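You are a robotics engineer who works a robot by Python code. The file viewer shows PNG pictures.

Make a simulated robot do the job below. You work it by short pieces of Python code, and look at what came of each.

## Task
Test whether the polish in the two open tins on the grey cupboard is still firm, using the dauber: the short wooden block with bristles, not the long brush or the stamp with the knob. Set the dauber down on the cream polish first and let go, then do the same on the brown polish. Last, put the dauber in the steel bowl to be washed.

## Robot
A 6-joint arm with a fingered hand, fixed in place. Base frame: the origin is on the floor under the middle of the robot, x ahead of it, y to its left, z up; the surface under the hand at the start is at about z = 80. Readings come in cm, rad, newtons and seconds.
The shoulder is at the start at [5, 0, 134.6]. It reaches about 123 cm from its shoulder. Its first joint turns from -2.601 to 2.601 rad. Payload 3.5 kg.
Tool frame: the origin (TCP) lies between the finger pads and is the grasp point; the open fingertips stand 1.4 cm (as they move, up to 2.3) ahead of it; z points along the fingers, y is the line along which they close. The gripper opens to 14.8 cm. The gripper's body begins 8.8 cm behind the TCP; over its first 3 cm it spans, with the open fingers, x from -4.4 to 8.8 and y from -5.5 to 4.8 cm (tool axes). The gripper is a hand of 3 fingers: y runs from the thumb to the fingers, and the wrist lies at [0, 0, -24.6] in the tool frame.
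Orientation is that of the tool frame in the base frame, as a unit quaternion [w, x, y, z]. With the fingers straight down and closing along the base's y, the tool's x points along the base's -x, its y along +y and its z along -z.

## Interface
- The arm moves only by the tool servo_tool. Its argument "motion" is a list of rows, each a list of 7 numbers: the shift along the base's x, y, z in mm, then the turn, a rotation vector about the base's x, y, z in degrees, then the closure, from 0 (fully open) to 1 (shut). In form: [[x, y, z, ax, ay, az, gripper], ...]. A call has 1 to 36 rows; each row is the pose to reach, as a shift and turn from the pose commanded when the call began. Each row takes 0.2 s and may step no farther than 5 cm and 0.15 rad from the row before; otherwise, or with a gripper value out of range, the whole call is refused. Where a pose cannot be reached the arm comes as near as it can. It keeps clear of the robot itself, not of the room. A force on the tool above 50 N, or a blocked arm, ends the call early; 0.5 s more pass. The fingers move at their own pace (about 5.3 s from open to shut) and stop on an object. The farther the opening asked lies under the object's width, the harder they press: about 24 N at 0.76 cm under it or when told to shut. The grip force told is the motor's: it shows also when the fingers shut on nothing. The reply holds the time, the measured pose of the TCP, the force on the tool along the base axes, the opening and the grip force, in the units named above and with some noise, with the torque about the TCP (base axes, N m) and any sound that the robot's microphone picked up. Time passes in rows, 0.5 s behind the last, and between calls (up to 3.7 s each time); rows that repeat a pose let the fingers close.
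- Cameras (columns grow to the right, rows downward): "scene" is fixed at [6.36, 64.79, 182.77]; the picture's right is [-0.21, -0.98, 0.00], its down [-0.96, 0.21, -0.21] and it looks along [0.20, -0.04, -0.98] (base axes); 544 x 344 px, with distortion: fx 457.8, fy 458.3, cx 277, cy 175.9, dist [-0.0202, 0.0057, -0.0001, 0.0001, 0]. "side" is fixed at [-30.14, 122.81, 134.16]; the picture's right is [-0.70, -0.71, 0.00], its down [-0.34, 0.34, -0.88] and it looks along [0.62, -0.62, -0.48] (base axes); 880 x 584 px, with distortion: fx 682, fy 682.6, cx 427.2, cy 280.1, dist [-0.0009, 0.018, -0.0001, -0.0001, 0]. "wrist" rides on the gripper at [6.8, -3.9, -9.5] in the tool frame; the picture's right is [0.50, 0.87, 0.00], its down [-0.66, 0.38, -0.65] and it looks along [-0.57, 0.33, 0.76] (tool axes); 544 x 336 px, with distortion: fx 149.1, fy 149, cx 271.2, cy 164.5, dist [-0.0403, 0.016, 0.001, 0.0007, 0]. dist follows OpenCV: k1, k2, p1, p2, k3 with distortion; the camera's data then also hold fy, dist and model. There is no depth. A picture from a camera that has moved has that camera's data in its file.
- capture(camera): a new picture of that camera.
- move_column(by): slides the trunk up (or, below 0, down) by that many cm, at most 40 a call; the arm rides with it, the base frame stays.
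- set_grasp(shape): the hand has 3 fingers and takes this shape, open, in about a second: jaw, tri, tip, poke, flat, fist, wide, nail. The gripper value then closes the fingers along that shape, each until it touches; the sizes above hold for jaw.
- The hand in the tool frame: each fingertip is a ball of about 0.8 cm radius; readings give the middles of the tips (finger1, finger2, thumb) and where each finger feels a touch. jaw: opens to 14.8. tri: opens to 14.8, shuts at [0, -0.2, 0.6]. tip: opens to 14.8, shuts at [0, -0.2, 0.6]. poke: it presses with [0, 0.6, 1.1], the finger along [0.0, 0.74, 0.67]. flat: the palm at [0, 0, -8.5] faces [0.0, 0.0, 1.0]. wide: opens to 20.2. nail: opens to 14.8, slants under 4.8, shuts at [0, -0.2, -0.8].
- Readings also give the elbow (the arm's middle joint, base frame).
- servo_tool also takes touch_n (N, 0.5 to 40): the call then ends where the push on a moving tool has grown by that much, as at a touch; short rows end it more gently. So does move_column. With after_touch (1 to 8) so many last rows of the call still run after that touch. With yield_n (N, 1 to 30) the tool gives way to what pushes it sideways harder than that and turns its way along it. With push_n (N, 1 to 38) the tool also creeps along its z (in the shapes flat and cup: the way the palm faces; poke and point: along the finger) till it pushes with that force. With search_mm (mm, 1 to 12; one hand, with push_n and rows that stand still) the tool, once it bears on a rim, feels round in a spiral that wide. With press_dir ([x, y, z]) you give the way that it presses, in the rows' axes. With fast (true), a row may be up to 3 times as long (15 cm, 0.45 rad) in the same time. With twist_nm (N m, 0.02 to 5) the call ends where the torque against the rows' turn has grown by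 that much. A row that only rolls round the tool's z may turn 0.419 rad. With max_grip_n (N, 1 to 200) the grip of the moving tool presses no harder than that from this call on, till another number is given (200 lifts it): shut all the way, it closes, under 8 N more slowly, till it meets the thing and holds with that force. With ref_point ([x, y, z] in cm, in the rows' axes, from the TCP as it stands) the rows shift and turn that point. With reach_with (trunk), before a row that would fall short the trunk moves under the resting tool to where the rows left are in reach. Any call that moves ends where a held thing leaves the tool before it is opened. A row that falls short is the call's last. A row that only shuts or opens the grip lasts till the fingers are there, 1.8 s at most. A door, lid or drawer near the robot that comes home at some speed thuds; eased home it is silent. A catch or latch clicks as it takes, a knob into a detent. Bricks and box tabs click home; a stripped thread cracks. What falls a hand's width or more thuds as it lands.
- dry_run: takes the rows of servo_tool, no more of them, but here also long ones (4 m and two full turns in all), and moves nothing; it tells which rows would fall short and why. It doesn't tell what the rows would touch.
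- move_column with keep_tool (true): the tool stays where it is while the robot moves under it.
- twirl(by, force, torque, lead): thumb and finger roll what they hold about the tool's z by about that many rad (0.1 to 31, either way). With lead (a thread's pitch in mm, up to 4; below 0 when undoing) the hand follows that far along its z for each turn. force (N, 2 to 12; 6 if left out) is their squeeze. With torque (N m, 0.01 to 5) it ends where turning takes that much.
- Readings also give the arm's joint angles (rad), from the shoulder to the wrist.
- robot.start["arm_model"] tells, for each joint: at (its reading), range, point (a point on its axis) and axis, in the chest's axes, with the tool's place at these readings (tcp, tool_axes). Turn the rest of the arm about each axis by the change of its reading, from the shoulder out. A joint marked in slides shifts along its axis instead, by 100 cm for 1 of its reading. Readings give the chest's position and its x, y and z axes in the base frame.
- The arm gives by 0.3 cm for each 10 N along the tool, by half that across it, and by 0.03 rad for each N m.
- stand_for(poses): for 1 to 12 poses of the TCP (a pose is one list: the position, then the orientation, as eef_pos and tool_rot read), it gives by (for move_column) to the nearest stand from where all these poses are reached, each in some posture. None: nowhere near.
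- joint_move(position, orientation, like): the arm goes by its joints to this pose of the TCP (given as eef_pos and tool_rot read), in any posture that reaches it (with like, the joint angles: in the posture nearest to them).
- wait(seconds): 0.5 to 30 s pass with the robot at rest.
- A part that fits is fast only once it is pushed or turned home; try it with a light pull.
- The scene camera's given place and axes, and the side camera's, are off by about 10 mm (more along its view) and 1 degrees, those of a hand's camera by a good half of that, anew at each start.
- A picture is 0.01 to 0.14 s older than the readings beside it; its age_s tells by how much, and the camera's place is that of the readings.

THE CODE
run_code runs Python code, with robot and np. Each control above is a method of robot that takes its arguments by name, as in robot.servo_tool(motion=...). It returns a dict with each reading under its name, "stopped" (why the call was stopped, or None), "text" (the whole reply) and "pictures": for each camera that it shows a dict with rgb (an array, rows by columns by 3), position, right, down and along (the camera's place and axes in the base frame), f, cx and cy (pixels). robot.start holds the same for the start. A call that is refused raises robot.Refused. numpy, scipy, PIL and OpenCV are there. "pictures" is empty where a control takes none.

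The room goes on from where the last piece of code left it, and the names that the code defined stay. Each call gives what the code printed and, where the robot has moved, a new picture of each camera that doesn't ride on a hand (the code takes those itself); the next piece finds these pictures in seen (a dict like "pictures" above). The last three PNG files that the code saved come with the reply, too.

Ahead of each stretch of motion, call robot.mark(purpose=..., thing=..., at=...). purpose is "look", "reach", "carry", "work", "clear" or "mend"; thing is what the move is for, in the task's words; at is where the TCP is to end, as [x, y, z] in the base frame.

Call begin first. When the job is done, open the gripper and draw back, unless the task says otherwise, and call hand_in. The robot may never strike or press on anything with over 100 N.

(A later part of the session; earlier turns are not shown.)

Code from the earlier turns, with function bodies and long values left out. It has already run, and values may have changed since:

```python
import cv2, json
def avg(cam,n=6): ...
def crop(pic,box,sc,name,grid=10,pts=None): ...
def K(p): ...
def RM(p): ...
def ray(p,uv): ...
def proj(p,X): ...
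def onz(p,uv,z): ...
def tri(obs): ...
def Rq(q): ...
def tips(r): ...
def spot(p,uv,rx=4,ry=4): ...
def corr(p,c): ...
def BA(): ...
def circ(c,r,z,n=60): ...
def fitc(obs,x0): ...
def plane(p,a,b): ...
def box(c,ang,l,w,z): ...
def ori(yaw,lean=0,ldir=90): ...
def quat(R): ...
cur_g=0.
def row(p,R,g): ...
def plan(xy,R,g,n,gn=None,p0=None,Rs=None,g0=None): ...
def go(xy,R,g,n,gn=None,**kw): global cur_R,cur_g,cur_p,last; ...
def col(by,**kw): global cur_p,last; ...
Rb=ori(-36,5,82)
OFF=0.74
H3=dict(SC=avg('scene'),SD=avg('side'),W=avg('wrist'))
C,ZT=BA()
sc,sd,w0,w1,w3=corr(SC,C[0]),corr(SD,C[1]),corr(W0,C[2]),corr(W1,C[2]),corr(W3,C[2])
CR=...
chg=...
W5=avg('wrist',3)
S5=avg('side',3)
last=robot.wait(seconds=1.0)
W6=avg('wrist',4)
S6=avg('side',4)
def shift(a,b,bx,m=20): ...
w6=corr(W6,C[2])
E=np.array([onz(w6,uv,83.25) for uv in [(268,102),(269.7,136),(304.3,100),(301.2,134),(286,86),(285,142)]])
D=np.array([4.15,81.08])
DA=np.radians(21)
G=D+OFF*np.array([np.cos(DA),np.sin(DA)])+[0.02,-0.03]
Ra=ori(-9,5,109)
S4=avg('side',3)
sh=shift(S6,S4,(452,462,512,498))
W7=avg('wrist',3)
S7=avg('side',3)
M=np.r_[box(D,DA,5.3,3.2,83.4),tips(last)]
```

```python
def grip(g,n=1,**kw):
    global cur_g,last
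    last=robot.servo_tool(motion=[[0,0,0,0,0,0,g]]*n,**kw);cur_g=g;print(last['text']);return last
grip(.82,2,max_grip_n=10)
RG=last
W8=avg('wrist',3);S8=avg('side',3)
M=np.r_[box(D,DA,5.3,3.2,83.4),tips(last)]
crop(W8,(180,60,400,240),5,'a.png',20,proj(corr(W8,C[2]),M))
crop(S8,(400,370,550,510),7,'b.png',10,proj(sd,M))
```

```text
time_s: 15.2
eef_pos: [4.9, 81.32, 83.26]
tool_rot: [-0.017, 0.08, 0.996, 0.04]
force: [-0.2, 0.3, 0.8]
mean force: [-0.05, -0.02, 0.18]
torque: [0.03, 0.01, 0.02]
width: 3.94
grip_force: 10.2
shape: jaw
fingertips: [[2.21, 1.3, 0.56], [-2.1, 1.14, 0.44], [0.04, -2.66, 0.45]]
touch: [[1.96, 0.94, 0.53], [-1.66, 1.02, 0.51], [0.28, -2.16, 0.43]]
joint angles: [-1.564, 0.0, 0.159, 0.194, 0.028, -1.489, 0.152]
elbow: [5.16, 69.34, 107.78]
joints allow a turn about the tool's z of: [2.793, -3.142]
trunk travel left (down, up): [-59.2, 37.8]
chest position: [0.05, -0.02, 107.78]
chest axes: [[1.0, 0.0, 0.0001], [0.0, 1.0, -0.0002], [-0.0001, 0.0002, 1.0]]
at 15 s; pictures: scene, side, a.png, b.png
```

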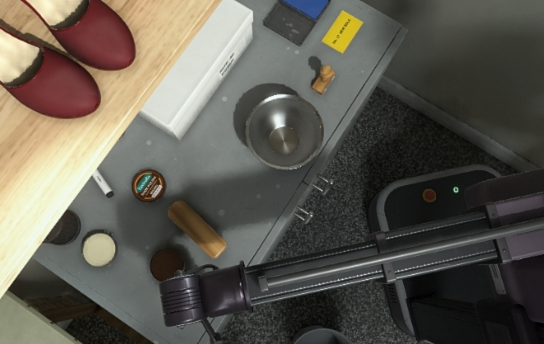

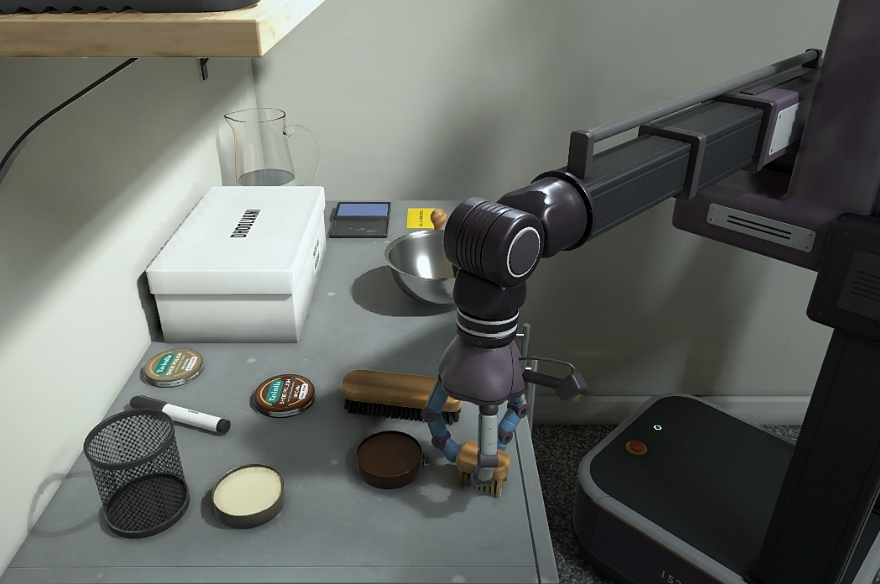

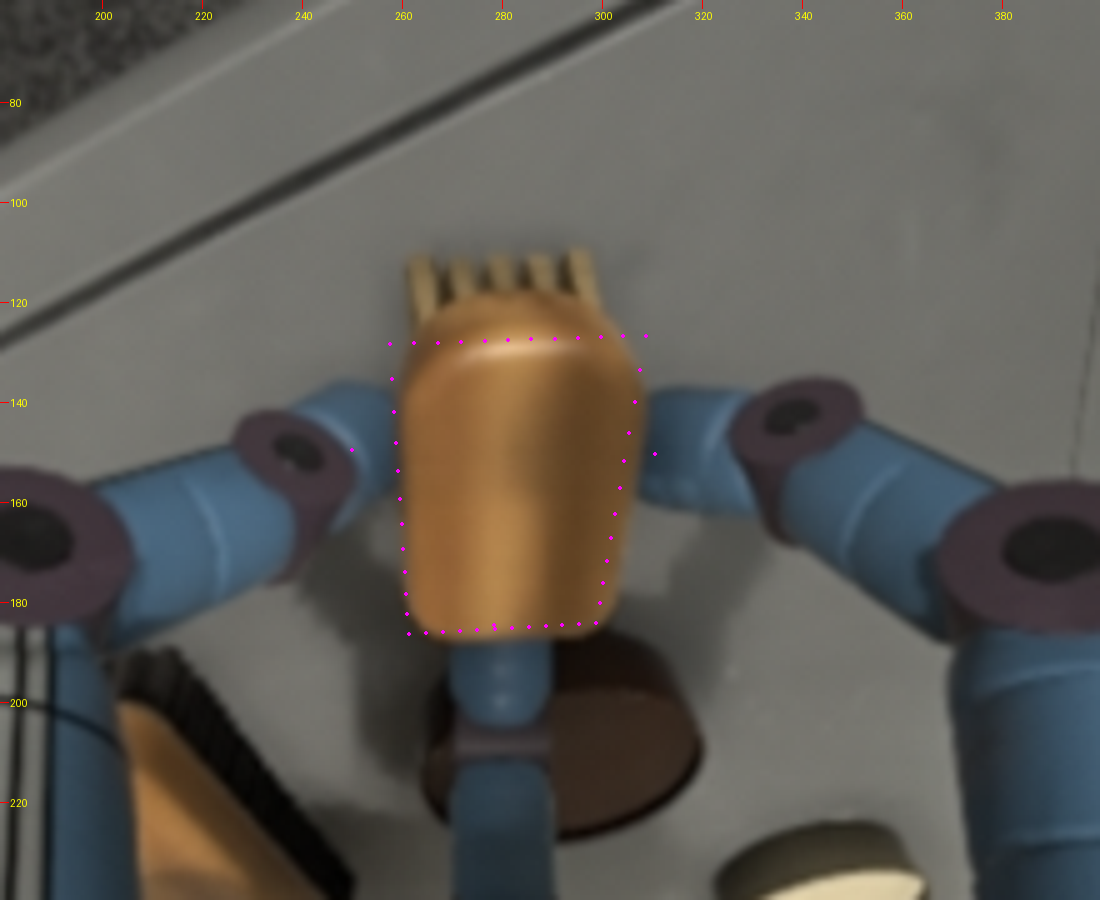

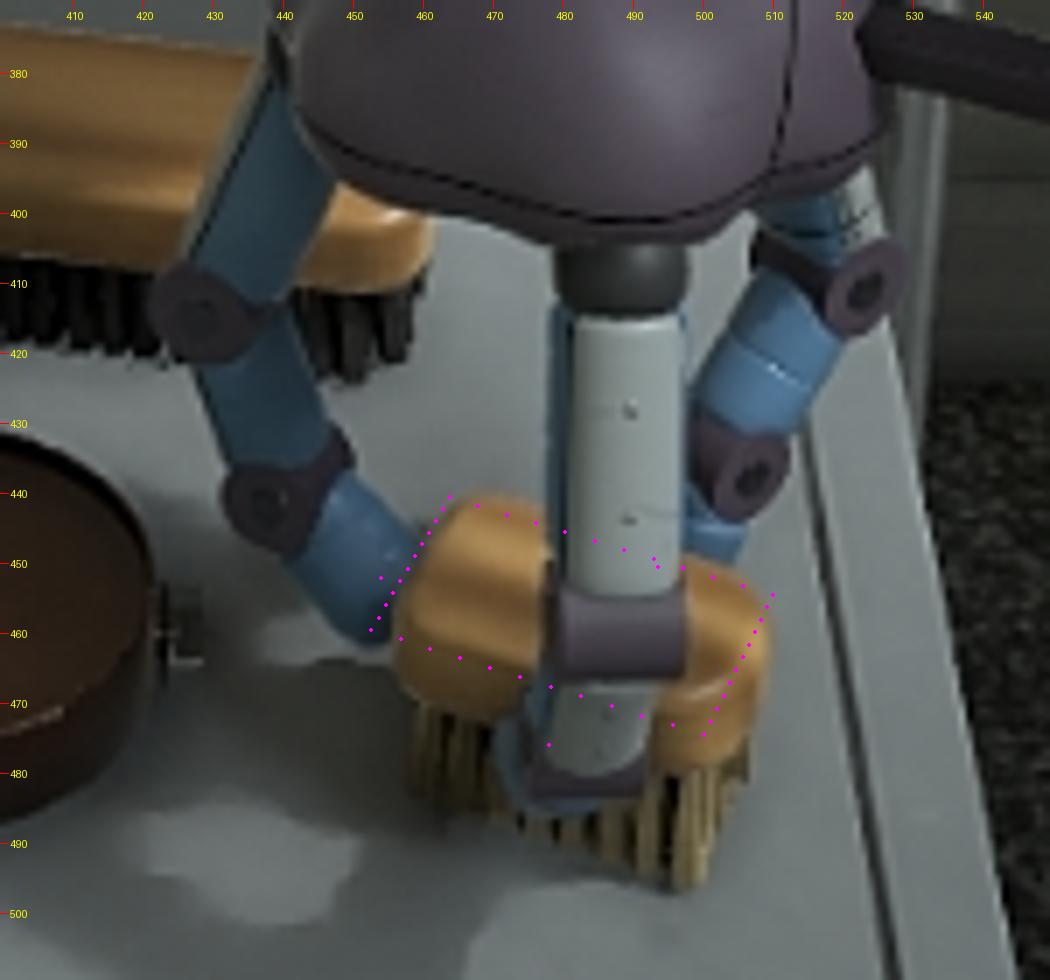

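```python
offT=Ra.inv().apply([-0.80,-0.18,0])
CRc=np.array([19.4,100.28])
G2=CRc-Rb.apply(offT)[:2];print(G2)
robot.mark(purpose='carry',thing='dauber onto the cream polish',at=[float(G2[0]),float(G2[1]),84.9])
col(3.8)
assert not last['stopped'] and last['width']>3.5
go(G2,Rb,.82,13)
W9=avg('wrist',4);S9=avg('side',4)
def dmodel(r,ang):
    c=np.array(r['eef_pos'])+Rq(r['tool_rot']).apply(offT);print('dauber',c)
    return np.r_[box(c,np.radians(ang),5.3,3.2,c[2]+.14),box(c,np.radians(ang),4.6,2.7,c[2]-3.45)],c
M,c=dmodel(last,-6)
M=np.r_[M,circ(CR[0],CR[0][3],CR[0][2])]
crop(W9,(180,60,400,240),5,'a.png',20,proj(corr(W9,C[2]),M))
crop(S9,(150,380,320,540),6,'b.png',10,proj(sd,M))
```

```text
[ 20.19452351 100.07718877]
time_s: 16.4
eef_pos: [4.9, 81.31, 87.02]
tool_rot: [-0.017, 0.08, 0.996, 0.04]
force: [0.0, 0.2, -0.1]
torque: [-0.02, 0.02, 0.0]
width: 3.95
grip_force: 10.1
shape: jaw
fingertips: [[2.27, 1.22, 0.46], [-2.1, 1.14, 0.44], [0.04, -2.66, 0.45]]
touch: [[1.98, 0.87, 0.44], [-1.65, 0.91, 0.36], [0.34, -2.16, 0.64]]
joint angles: [-1.564, 0.0, 0.159, 0.194, 0.028, -1.489, 0.154]
elbow: [5.07, 69.42, 111.79]
trunk travel left (down, up): [-63.0, 34.0]
chest position: [0.1, 0.0, 111.58]
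chest axes: [[1.0, 0.0, 0.0001], [0.0, 1.0, -0.0002], [-0.0001, 0.0002, 1.0]]
time_s: 19.6
eef_pos: [20.21, 100.03, 87.16]
tool_rot: [-0.009, 0.308, 0.95, 0.044]
force: [-0.2, 0.2, -0.7]
torque: [0.01, 0.02, -0.01]
width: 3.9
grip_force: 9.8
shape: jaw
fingertips: [[2.27, 1.22, 0.46], [-2.05, 1.07, 0.51], [0.0, -2.71, 0.57]]
touch: [[1.99, 0.64, 0.54], [-1.55, 0.79, 0.52], [0.31, -2.2, 0.56]]
joint angles: [-1.421, 0.0, 0.272, 0.278, 0.003, -1.484, 0.478]
elbow: [18.41, 87.98, 111.55]
joints allow a turn about the tool's z of: [2.443, -3.491]
trunk travel left (down, up): [-63.0, 34.0]
chest position: [0.1, 0.0, 111.58]
chest axes: [[1.0, 0.0, 0.0001], [0.0, 1.0, -0.0002], [-0.0001, 0.0002, 1.0]]
dauber [ 19.41519807 100.2317056   87.16217787]
at 20 s; pictures: scene, side, a.png, b.png
```

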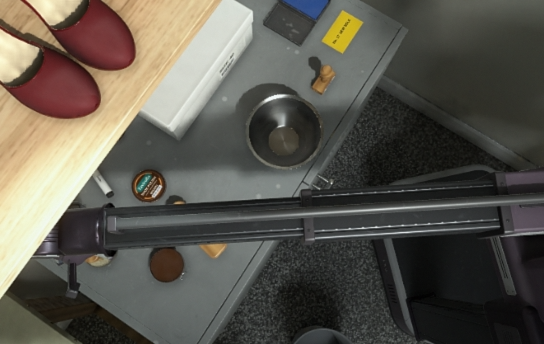

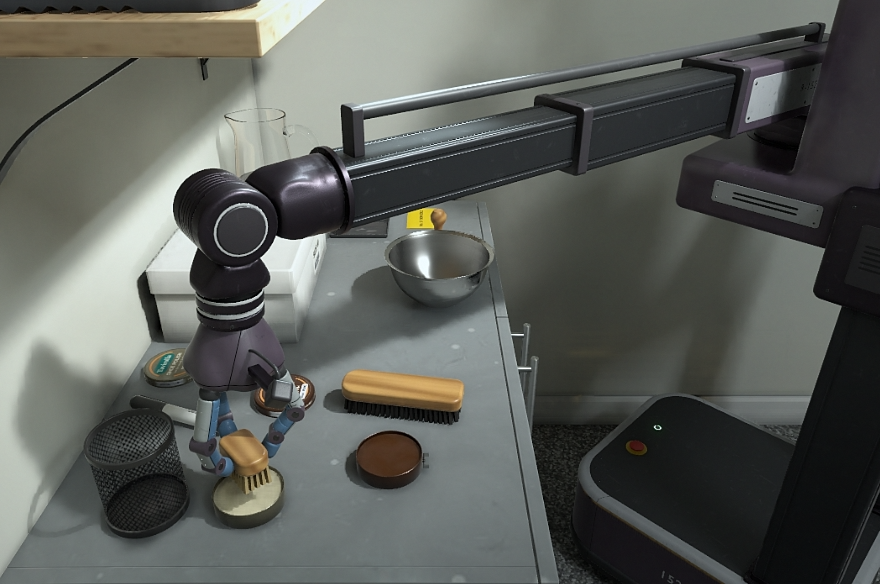

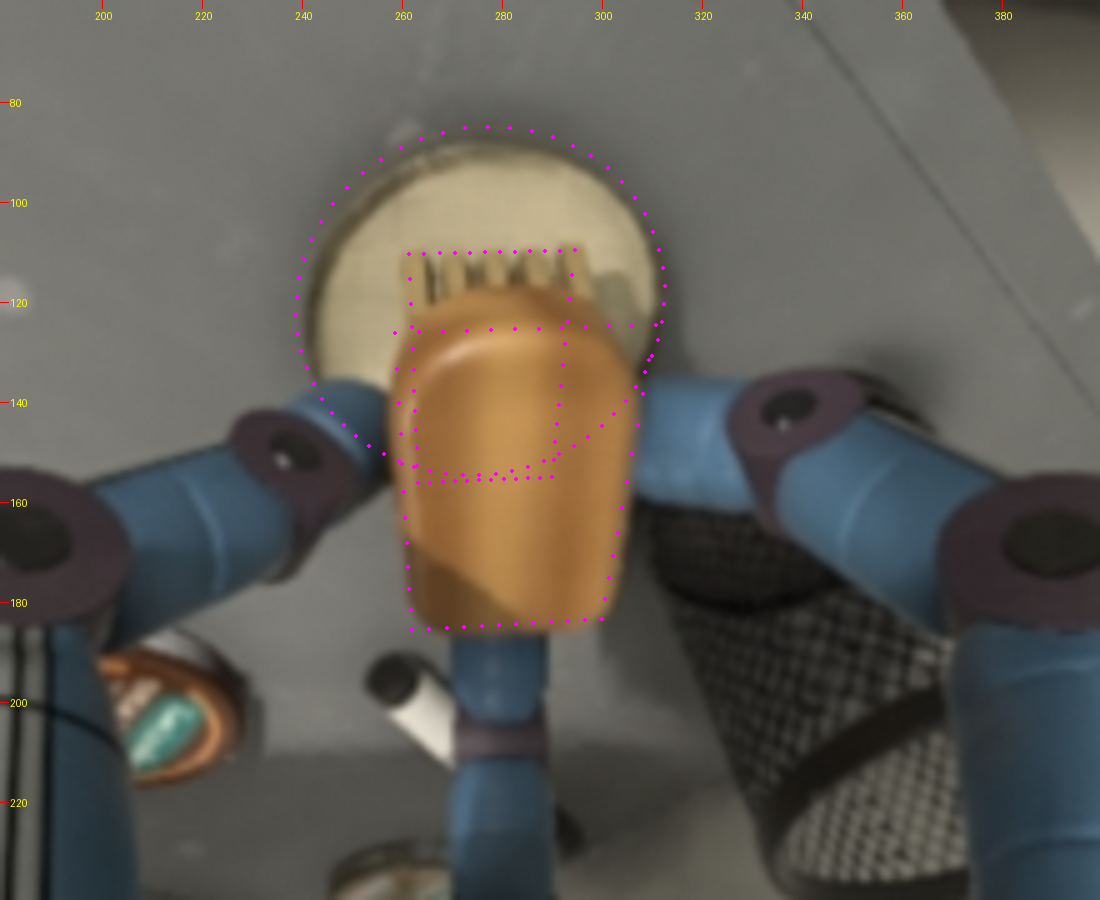

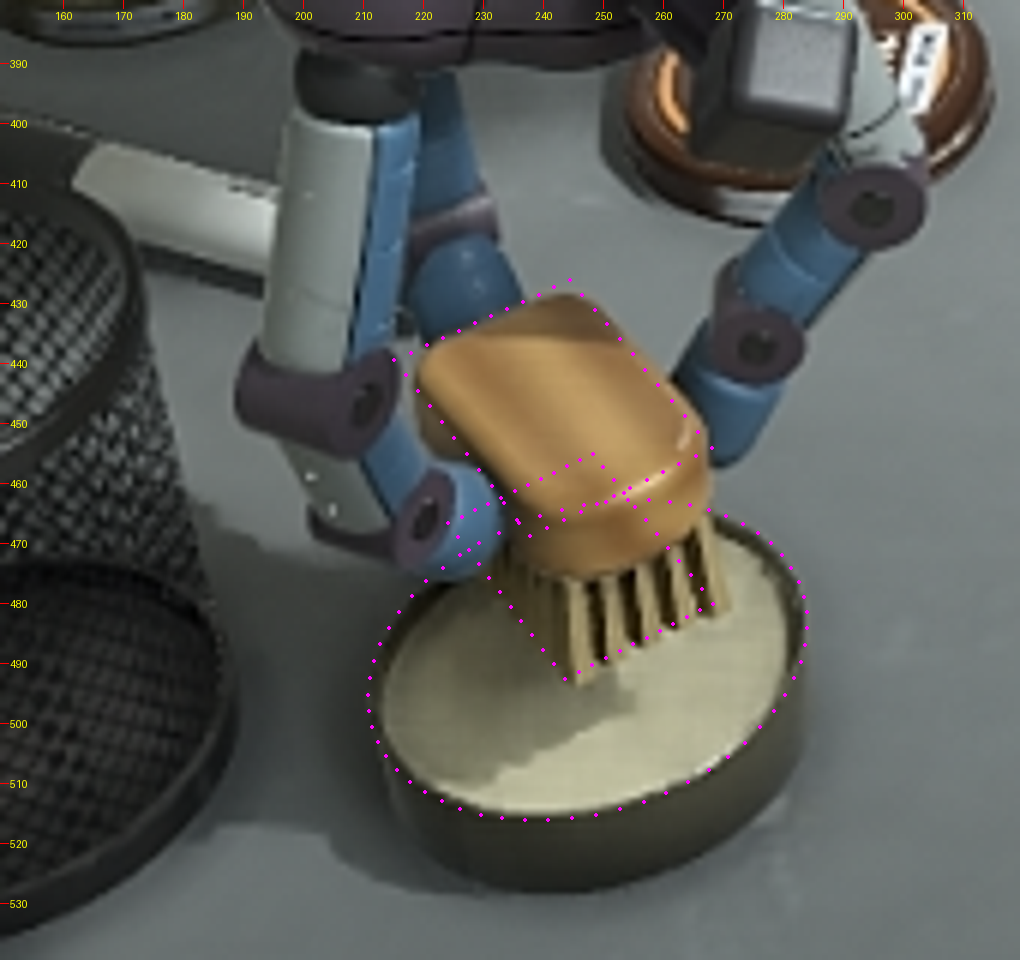

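```python
col(84.7-last['eef_pos'][2],touch_n=2)
W10=avg('wrist',3);S10=avg('side',3)
M,c=dmodel(last,-6)
crop(W10,(180,60,400,240),5,'a.png',20,proj(corr(W10,C[2]),M))
crop(S10,(150,380,320,540),6,'b.png',10)
```

```text
time_s: 22.0
eef_pos: [20.09, 100.04, 84.77]
tool_rot: [-0.009, 0.308, 0.95, 0.042]
force: [0.0, 0.6, 2.5]
torque: [-0.05, 0.02, 0.03]
width: 3.89
grip_force: 10.4
shape: jaw
fingertips: [[2.27, 1.22, 0.46], [-2.05, 1.07, 0.51], [0.0, -2.6, 0.51]]
touch: [[2.05, 0.68, 0.52], [-1.58, 0.83, 0.52], [0.28, -2.23, 0.57]]
joint angles: [-1.421, 0.0, 0.272, 0.278, 0.005, -1.484, 0.478]
elbow: [18.43, 88.01, 109.19]
trunk travel left (down, up): [-60.7, 36.3]
chest position: [-0.01, 0.02, 109.14]
chest axes: [[1.0, 0.0, 0.0001], [0.0, 1.0, 0.0], [-0.0001, 0.0, 1.0]]
stopped: the force on the tool changed by as much as was asked; the commanded pose is now the measured one
dauber [ 19.29519362 100.24168565  84.77239077]
at 22 s; pictures: scene, side, a.png, b.png
```

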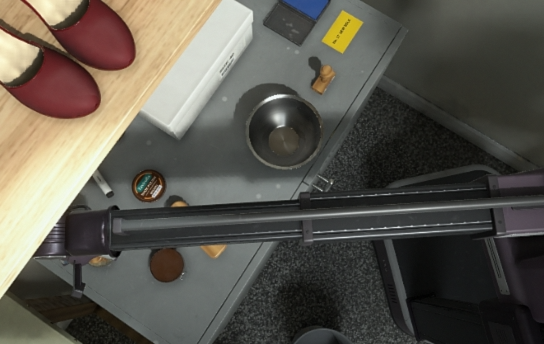

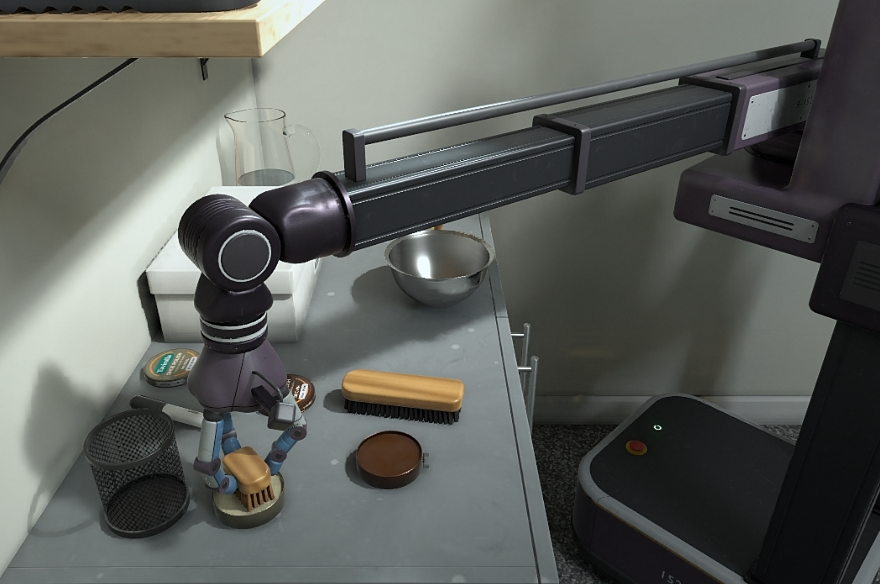

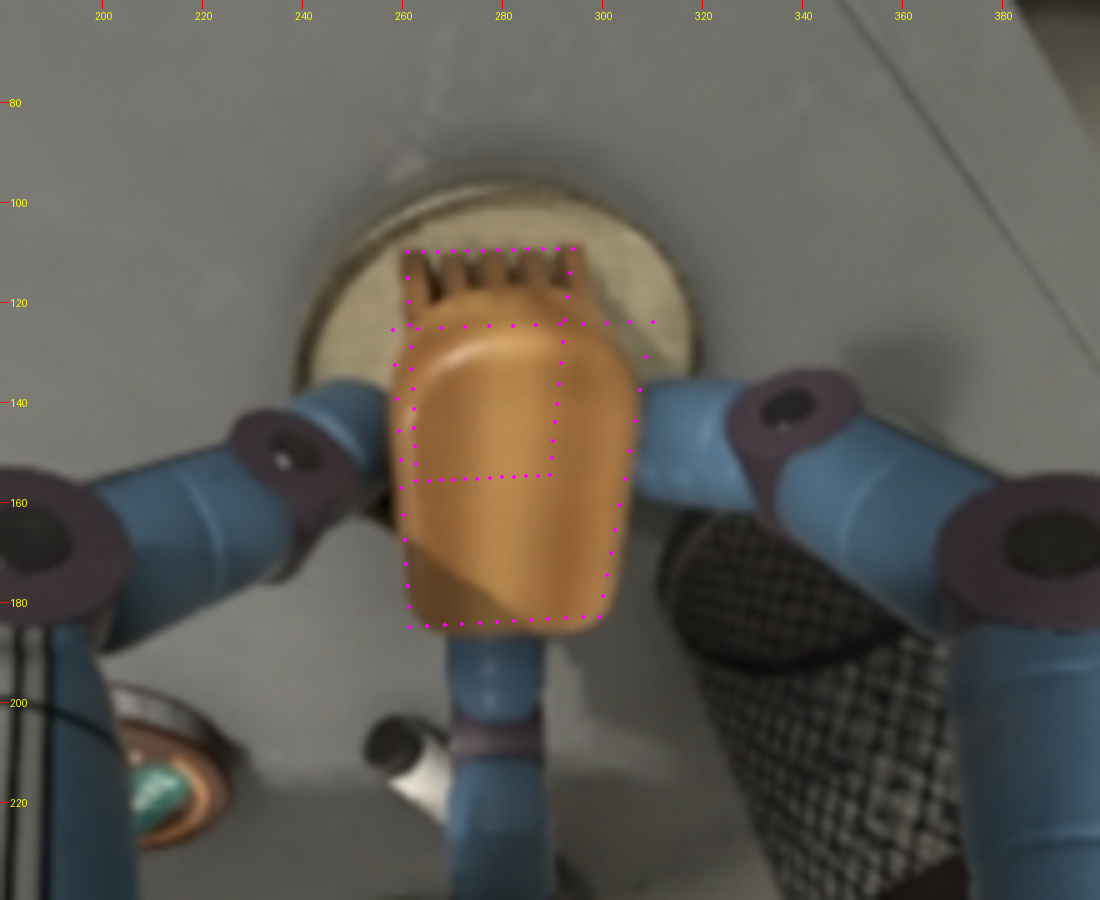

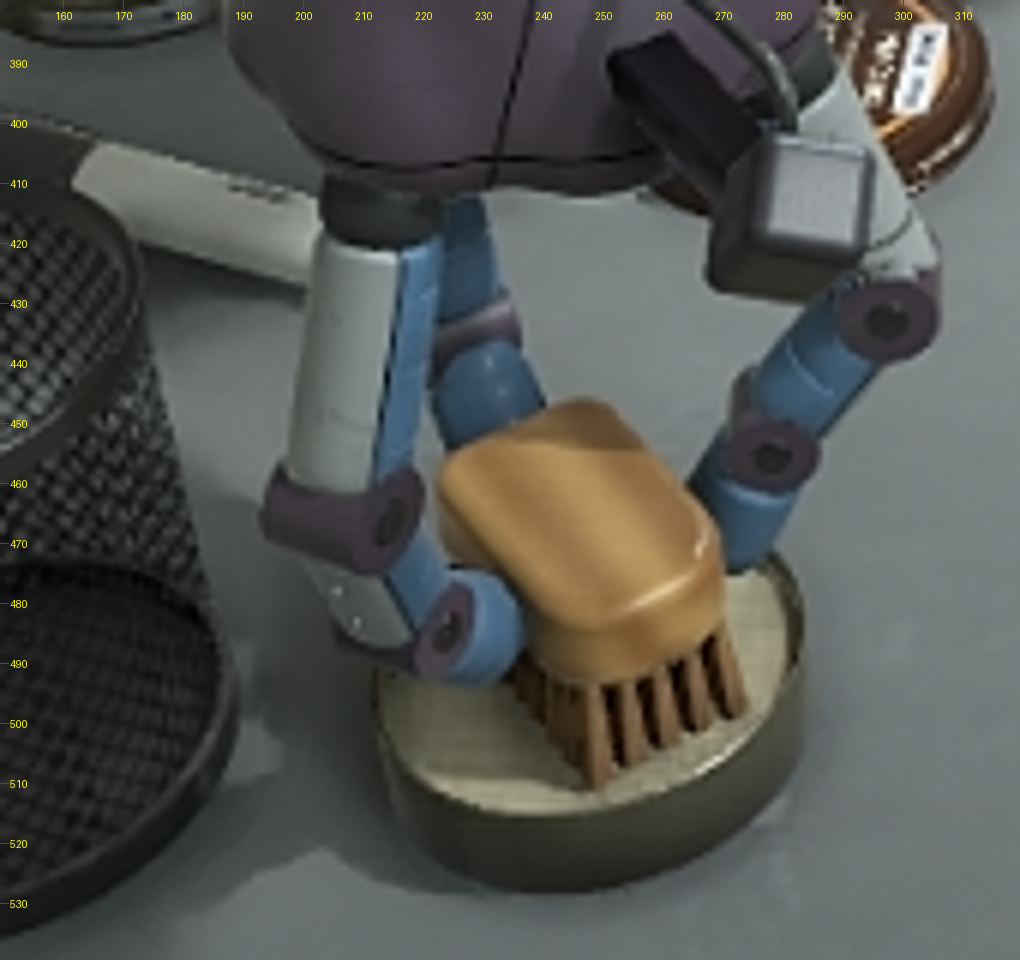

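```python
cur_p=np.array(last['eef_pos']);cur_R=Rq(last['tool_rot'])
robot.mark(purpose='clear',thing='dauber on the cream polish',at=[float(v) for v in cur_p])
grip(.52,9)
W11=avg('wrist',3);S11=avg('side',3)
M,c=dmodel(last,-6)
crop(W11,(180,60,400,240),5,'a.png',20,proj(corr(W11,C[2]),M))
crop(S11,(150,380,320,540),6,'b.png',10)
```

```text
time_s: 24.9
eef_pos: [20.08, 100.06, 84.75]
tool_rot: [-0.009, 0.308, 0.95, 0.042]
force: [0.4, 0.7, -0.1]
mean force: [0.01, -0.02, 0.27]
torque: [0.04, -0.02, 0.0]
width: 7.11
grip_force: 0.1
shape: jaw
fingertips: [[3.65, 2.13, 0.63], [-3.73, 2.03, 0.59], [0.0, -4.36, 0.57]]
joint angles: [-1.421, 0.0, 0.272, 0.278, 0.003, -1.482, 0.478]
elbow: [18.38, 88.05, 109.29]
joints allow a turn about the tool's z of: [2.443, -3.491]
trunk travel left (down, up): [-60.7, 36.3]
chest position: [-0.01, 0.04, 109.14]
chest axes: [[1.0, 0.0, 0.0001], [0.0, 1.0, -0.0002], [-0.0001, 0.0002, 1.0]]
dauber [ 19.28519362 100.26168565  84.75239077]
at 25 s; pictures: scene, side, a.png, b.png
```

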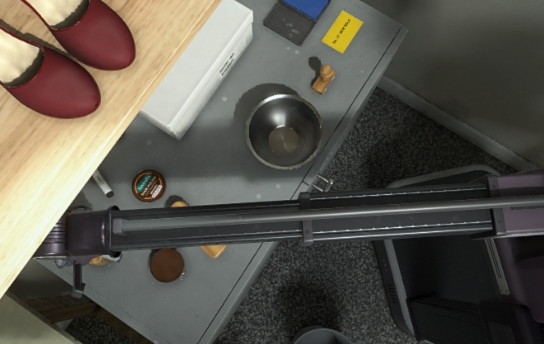

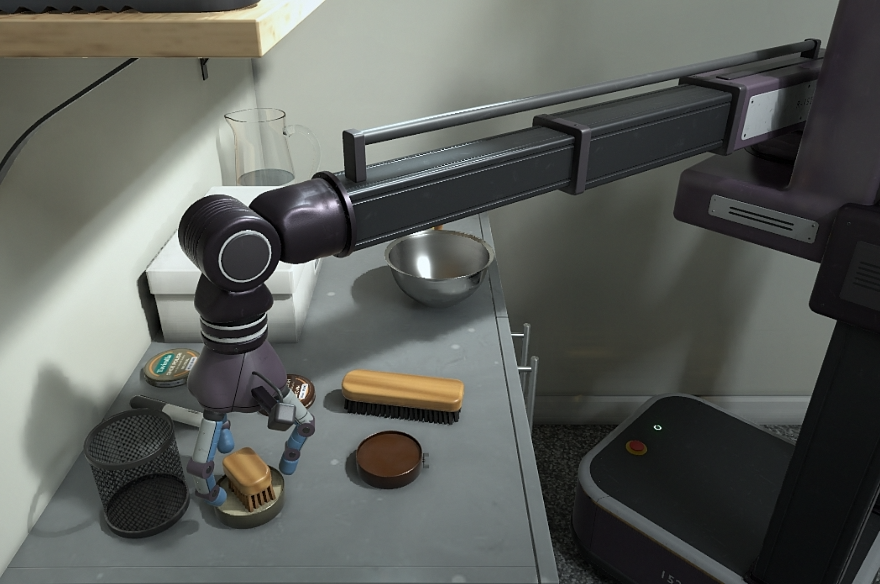

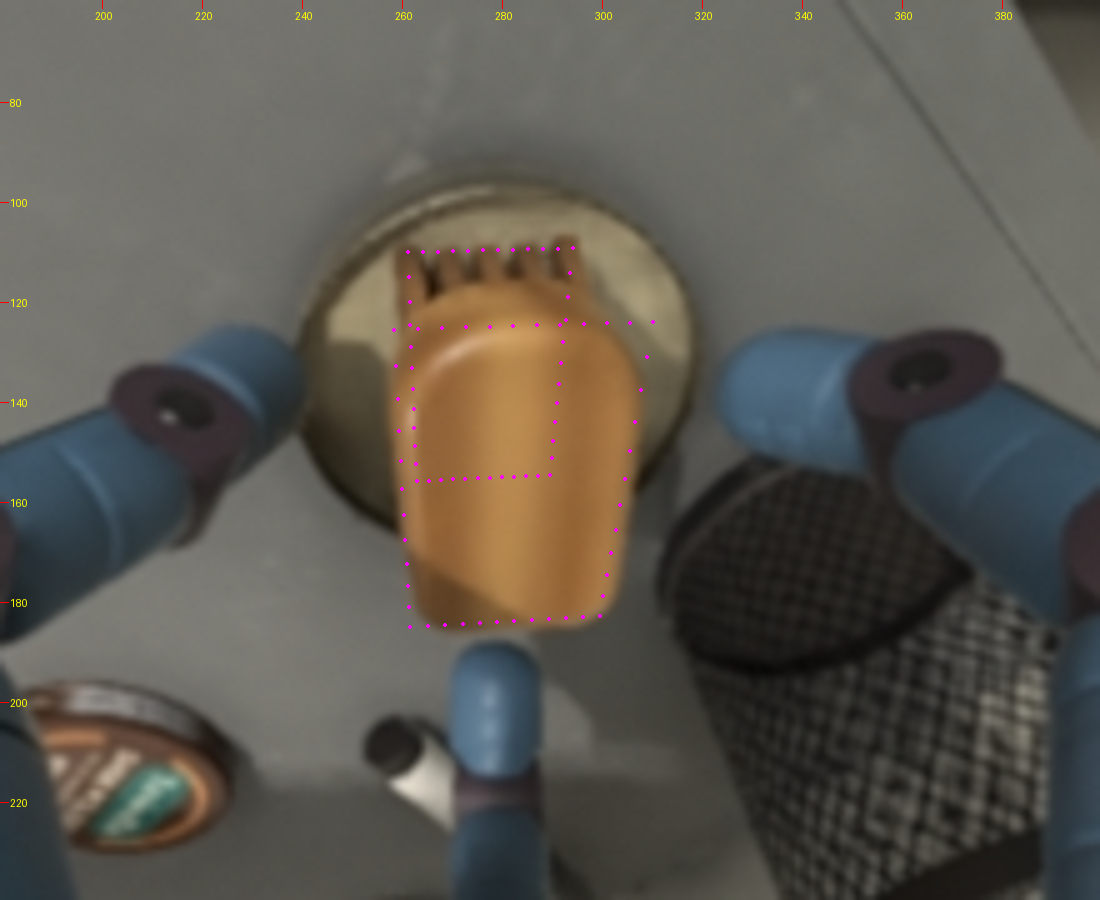

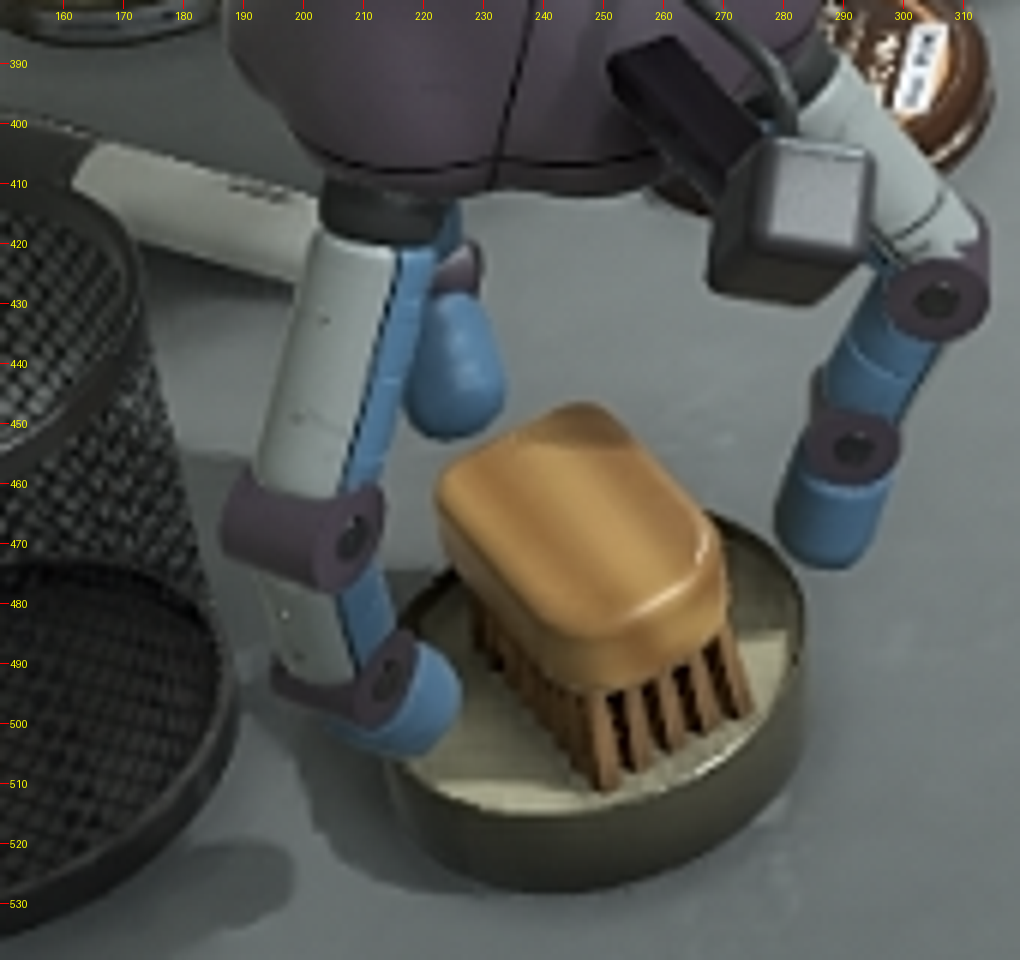

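```python
robot.mark(purpose='reach',thing='dauber',at=[float(cur_p[0]-.12),float(cur_p[1]),float(cur_p[2])])
last=robot.servo_tool(motion=[[-1.2,0,0,0,0,0,.56],[-1.2,0,0,0,0,0,.82],[-1.2,0,0,0,0,0,.82]],max_grip_n=10);print(last['text'])
cur_p=cur_p+[-.12,0,0];cur_g=.82
assert not last['stopped'] and 3.5<last['width']<4.4 and last['grip_force']>7
offT=offT*1.08
BRc=np.array([13.17,86.42])
G3=BRc-Rb.apply(offT)[:2];print(G3)
robot.mark(purpose='carry',thing='dauber onto the brown polish',at=[float(G3[0]),float(G3[1]),84.8])
col(2.5)
assert not last['stopped'] and last['width']>3.5
go(G3,Rb,.82,9)
W12=avg('wrist',4);S12=avg('side',4)
M,c=dmodel(last,-6)
M=np.r_[M,circ(BRc,3.62,81.7)]
crop(W12,(180,60,400,240),5,'a.png',20,proj(corr(W12,C[2]),M))
crop(S12,(300,350,470,510),6,'b.png',10,proj(sd,M))
```

```text
time_s: 26.6
eef_pos: [20.08, 100.07, 84.75]
tool_rot: [-0.009, 0.308, 0.95, 0.042]
force: [-0.2, 0.5, 0.9]
mean force: [0.16, -0.03, 0.06]
torque: [0.01, 0.01, 0.02]
width: 3.88
grip_force: 6.9
shape: jaw
fingertips: [[2.32, 1.42, 0.6], [-2.14, 1.23, 0.42], [0.01, -2.58, 0.55]]
touch: [[1.94, 0.85, 0.51], [-1.56, 0.91, 0.51], [0.29, -2.1, 0.57]]
joint angles: [-1.421, 0.0, 0.272, 0.278, 0.003, -1.482, 0.478]
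elbow: [18.38, 88.05, 109.29]
joints allow a turn about the tool's z of: [2.443, -3.491]
trunk travel left (down, up): [-60.7, 36.3]
chest position: [-0.01, 0.05, 109.14]
chest axes: [[1.0, 0.0, 0.0001], [0.0, 1.0, -0.0002], [-0.0001, 0.0002, 1.0]]
Traceback (most recent call last):
  File "code19", line 5, in <module>
    assert not last['stopped'] and 3.5<last['width']<4.4 and last['grip_force']>7
           ^^^^^^^^^^^^^^^^^^^^^^^^^^^^^^^^^^^^^^^^^^^^^^^^^^^^^^^^^^^^^^^^^^^^^^
AssertionError
at 27 s; pictures: scene, side
```

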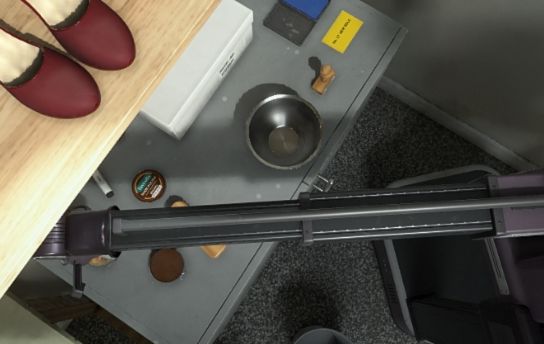

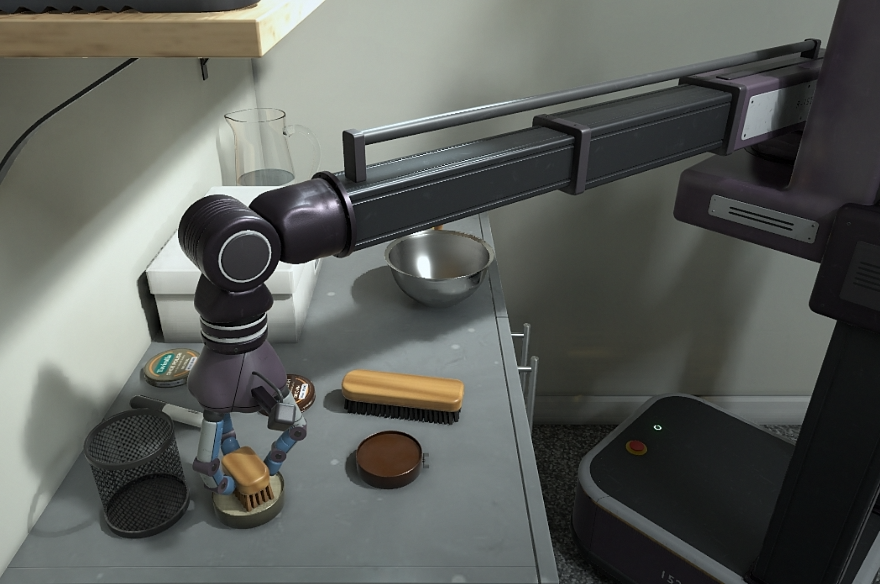

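```python
offT=offT*1.18
BRc=np.array([13.17,86.42])
G3=BRc-Rb.apply(offT)[:2];print(G3)
robot.mark(purpose='carry',thing='dauber onto the brown polish',at=[float(G3[0]),float(G3[1]),84.8])
col(2.5)
assert not last['stopped'] and last['width']>3.4
go(G3,Rb,.82,9)
W12=avg('wrist',4);S12=avg('side',4)
M,c=dmodel(last,-6)
M=np.r_[M,circ(BRc,3.62,81.7)]
crop(W12,(180,60,400,240),5,'a.png',20,proj(corr(W12,C[2]),M))
crop(S12,(300,350,470,510),6,'b.png',10,proj(sd,M))
```

```text
[14.10753774 86.18068275]
time_s: 27.6
eef_pos: [19.91, 100.12, 87.17]
tool_rot: [-0.009, 0.308, 0.95, 0.042]
force: [-1.0, 1.0, -1.0]
torque: [-0.01, 0.0, -0.01]
width: 3.97
grip_force: 7.1
shape: jaw
fingertips: [[2.36, 1.33, 0.54], [-2.14, 1.23, 0.42], [0.01, -2.58, 0.55]]
touch: [[1.95, 0.79, 0.5], [-1.65, 0.87, 0.46], [0.3, -2.13, 0.6]]
joint angles: [-1.422, 0.0, 0.272, 0.278, 0.003, -1.482, 0.48]
elbow: [18.4, 88.05, 111.66]
trunk travel left (down, up): [-63.2, 33.8]
chest position: [-0.01, 0.18, 111.72]
chest axes: [[1.0, 0.0, 0.0001], [0.0, 1.0, -0.0003], [-0.0001, 0.0003, 1.0]]
time_s: 30.0
eef_pos: [14.09, 86.18, 87.2]
tool_rot: [-0.009, 0.308, 0.95, 0.042]
force: [0.0, 0.3, 0.3]
torque: [0.0, 0.0, 0.01]
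width: 3.99
grip_force: 6.8
shape: jaw
fingertips: [[2.4, 1.19, 0.46], [-2.06, 1.13, 0.41], [0.02, -2.78, 0.54]]
touch: [[2.1, 0.83, 0.52], [-1.49, 0.87, 0.42], [0.34, -2.28, 0.62]]
joint angles: [-1.466, 0.0, 0.199, 0.204, 0.0, -1.482, 0.524]
elbow: [12.5, 73.99, 111.59]
joints allow a turn about the tool's z of: [2.443, -3.491]
trunk travel left (down, up): [-63.2, 33.8]
chest position: [-0.01, 0.17, 111.72]
chest axes: [[1.0, 0.0, 0.0001], [0.0, 1.0, -0.0002], [-0.0001, 0.0002, 1.0]]
dauber [13.15212847 86.41798907 87.20282111]
at 30 s; pictures: scene, side, a.png, b.png
```

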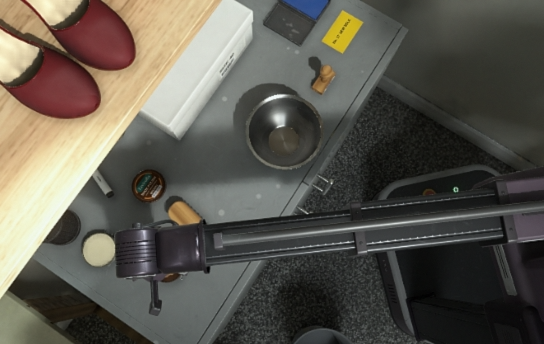

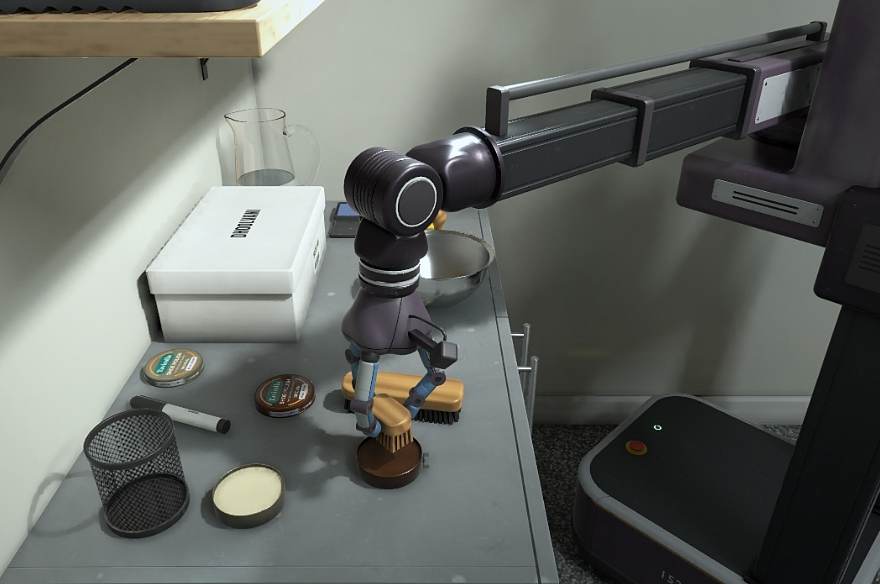

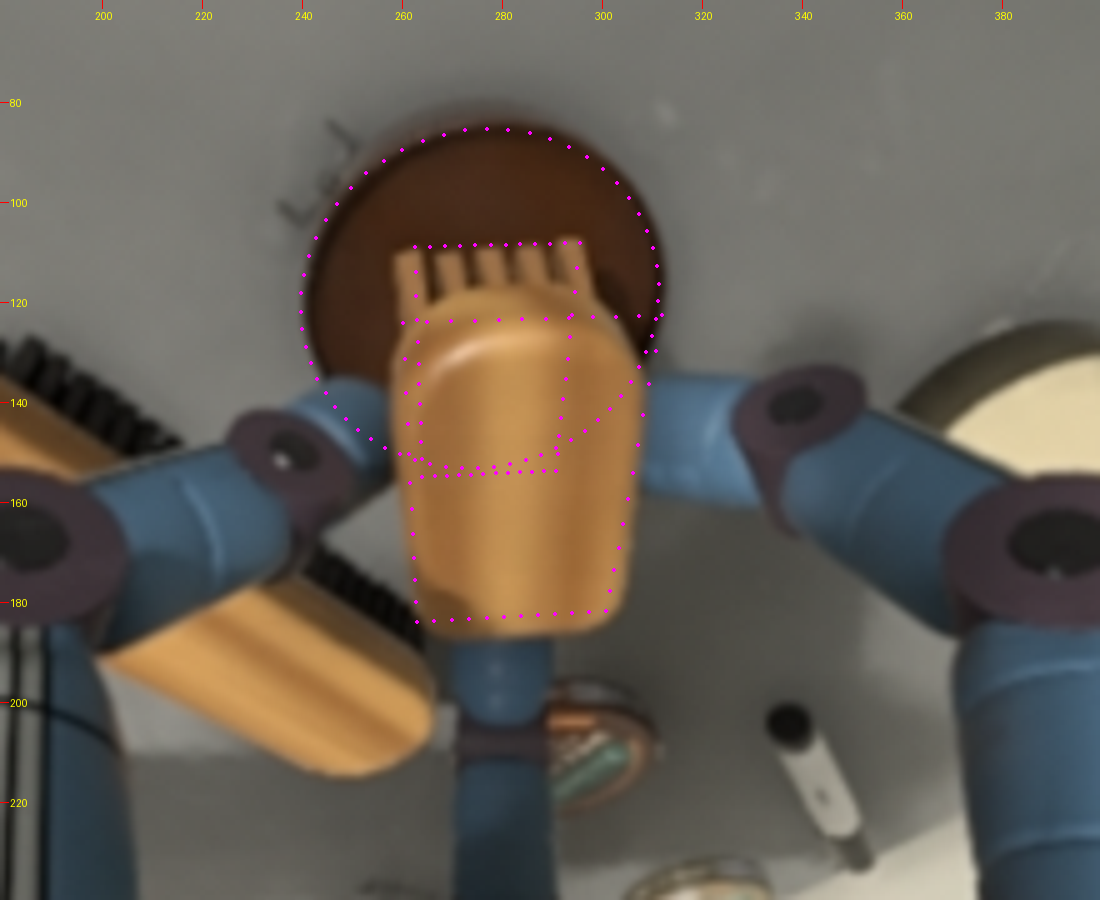

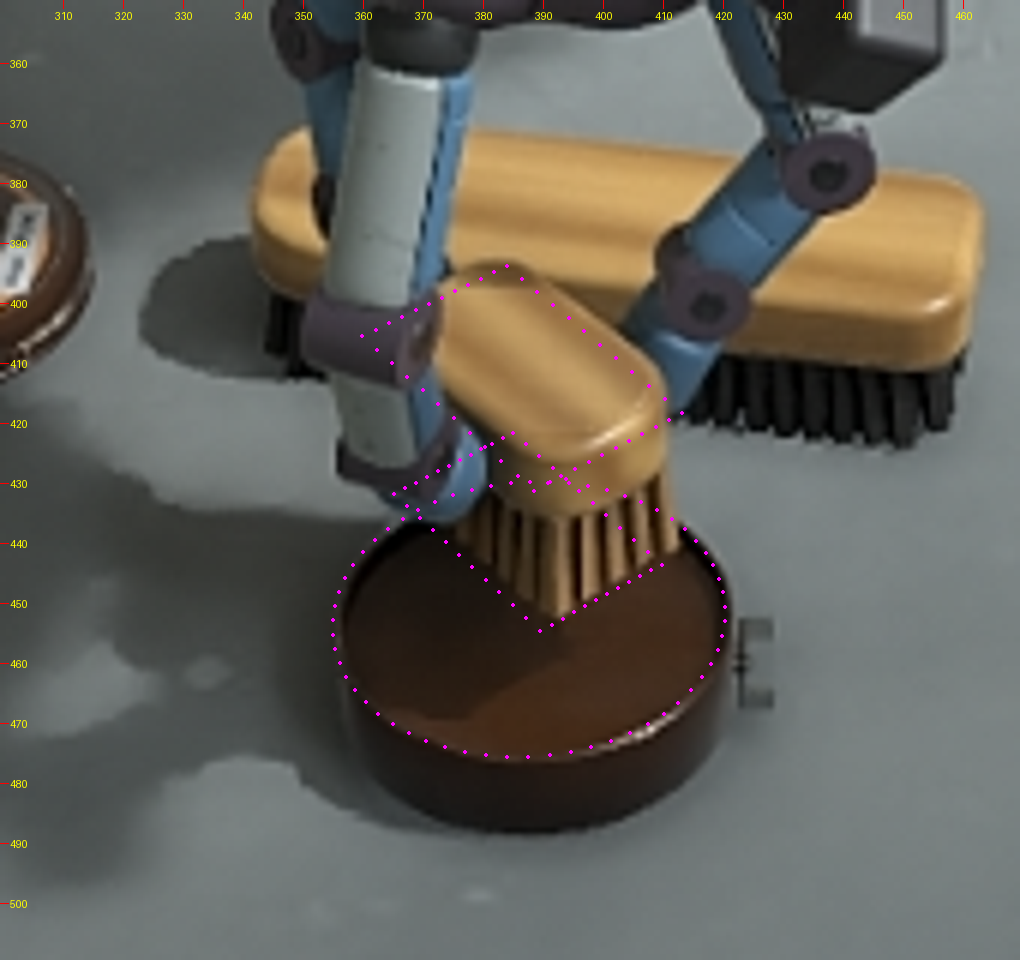

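```python
col(84.65-last['eef_pos'][2],touch_n=2)
if last['stopped']: cur_p=np.array(last['eef_pos']);cur_R=Rq(last['tool_rot'])
if last['eef_pos'][2]<84.98 and (last['stopped'] or last['force'][2]>1.2):
    robot.mark(purpose='clear',thing='dauber on the brown polish',at=[float(v) for v in cur_p])
    grip(.52,9)
W13=avg('wrist',3);S13=avg('side',3)
M,c=dmodel(last,-6)
crop(W13,(180,60,400,240),5,'a.png',20,proj(corr(W13,C[2]),M))
crop(S13,(300,350,470,510),6,'b.png',10)
```

```text
time_s: 32.5
eef_pos: [14.05, 86.24, 84.63]
tool_rot: [-0.009, 0.308, 0.95, 0.042]
force: [0.0, 0.0, 0.1]
torque: [0.0, 0.03, 0.02]
width: 4.02
grip_force: 10.0
shape: jaw
fingertips: [[2.33, 1.37, 0.49], [-2.15, 1.17, 0.5], [-0.03, -2.54, 0.57]]
touch: [[2.03, 0.84, 0.4], [-1.58, 0.86, 0.51], [0.34, -2.21, 0.45]]
joint angles: [-1.466, 0.0, 0.199, 0.204, 0.0, -1.482, 0.524]
elbow: [12.85, 74.05, 109.28]
trunk travel left (down, up): [-60.7, 36.3]
chest position: [-0.11, 0.1, 109.11]
chest axes: [[1.0, 0.0, 0.0001], [0.0, 1.0, -0.0002], [-0.0001, 0.0002, 1.0]]
dauber [13.11212847 86.47798907 84.63282111]
at 32 s; pictures: scene, side, a.png, b.png
```

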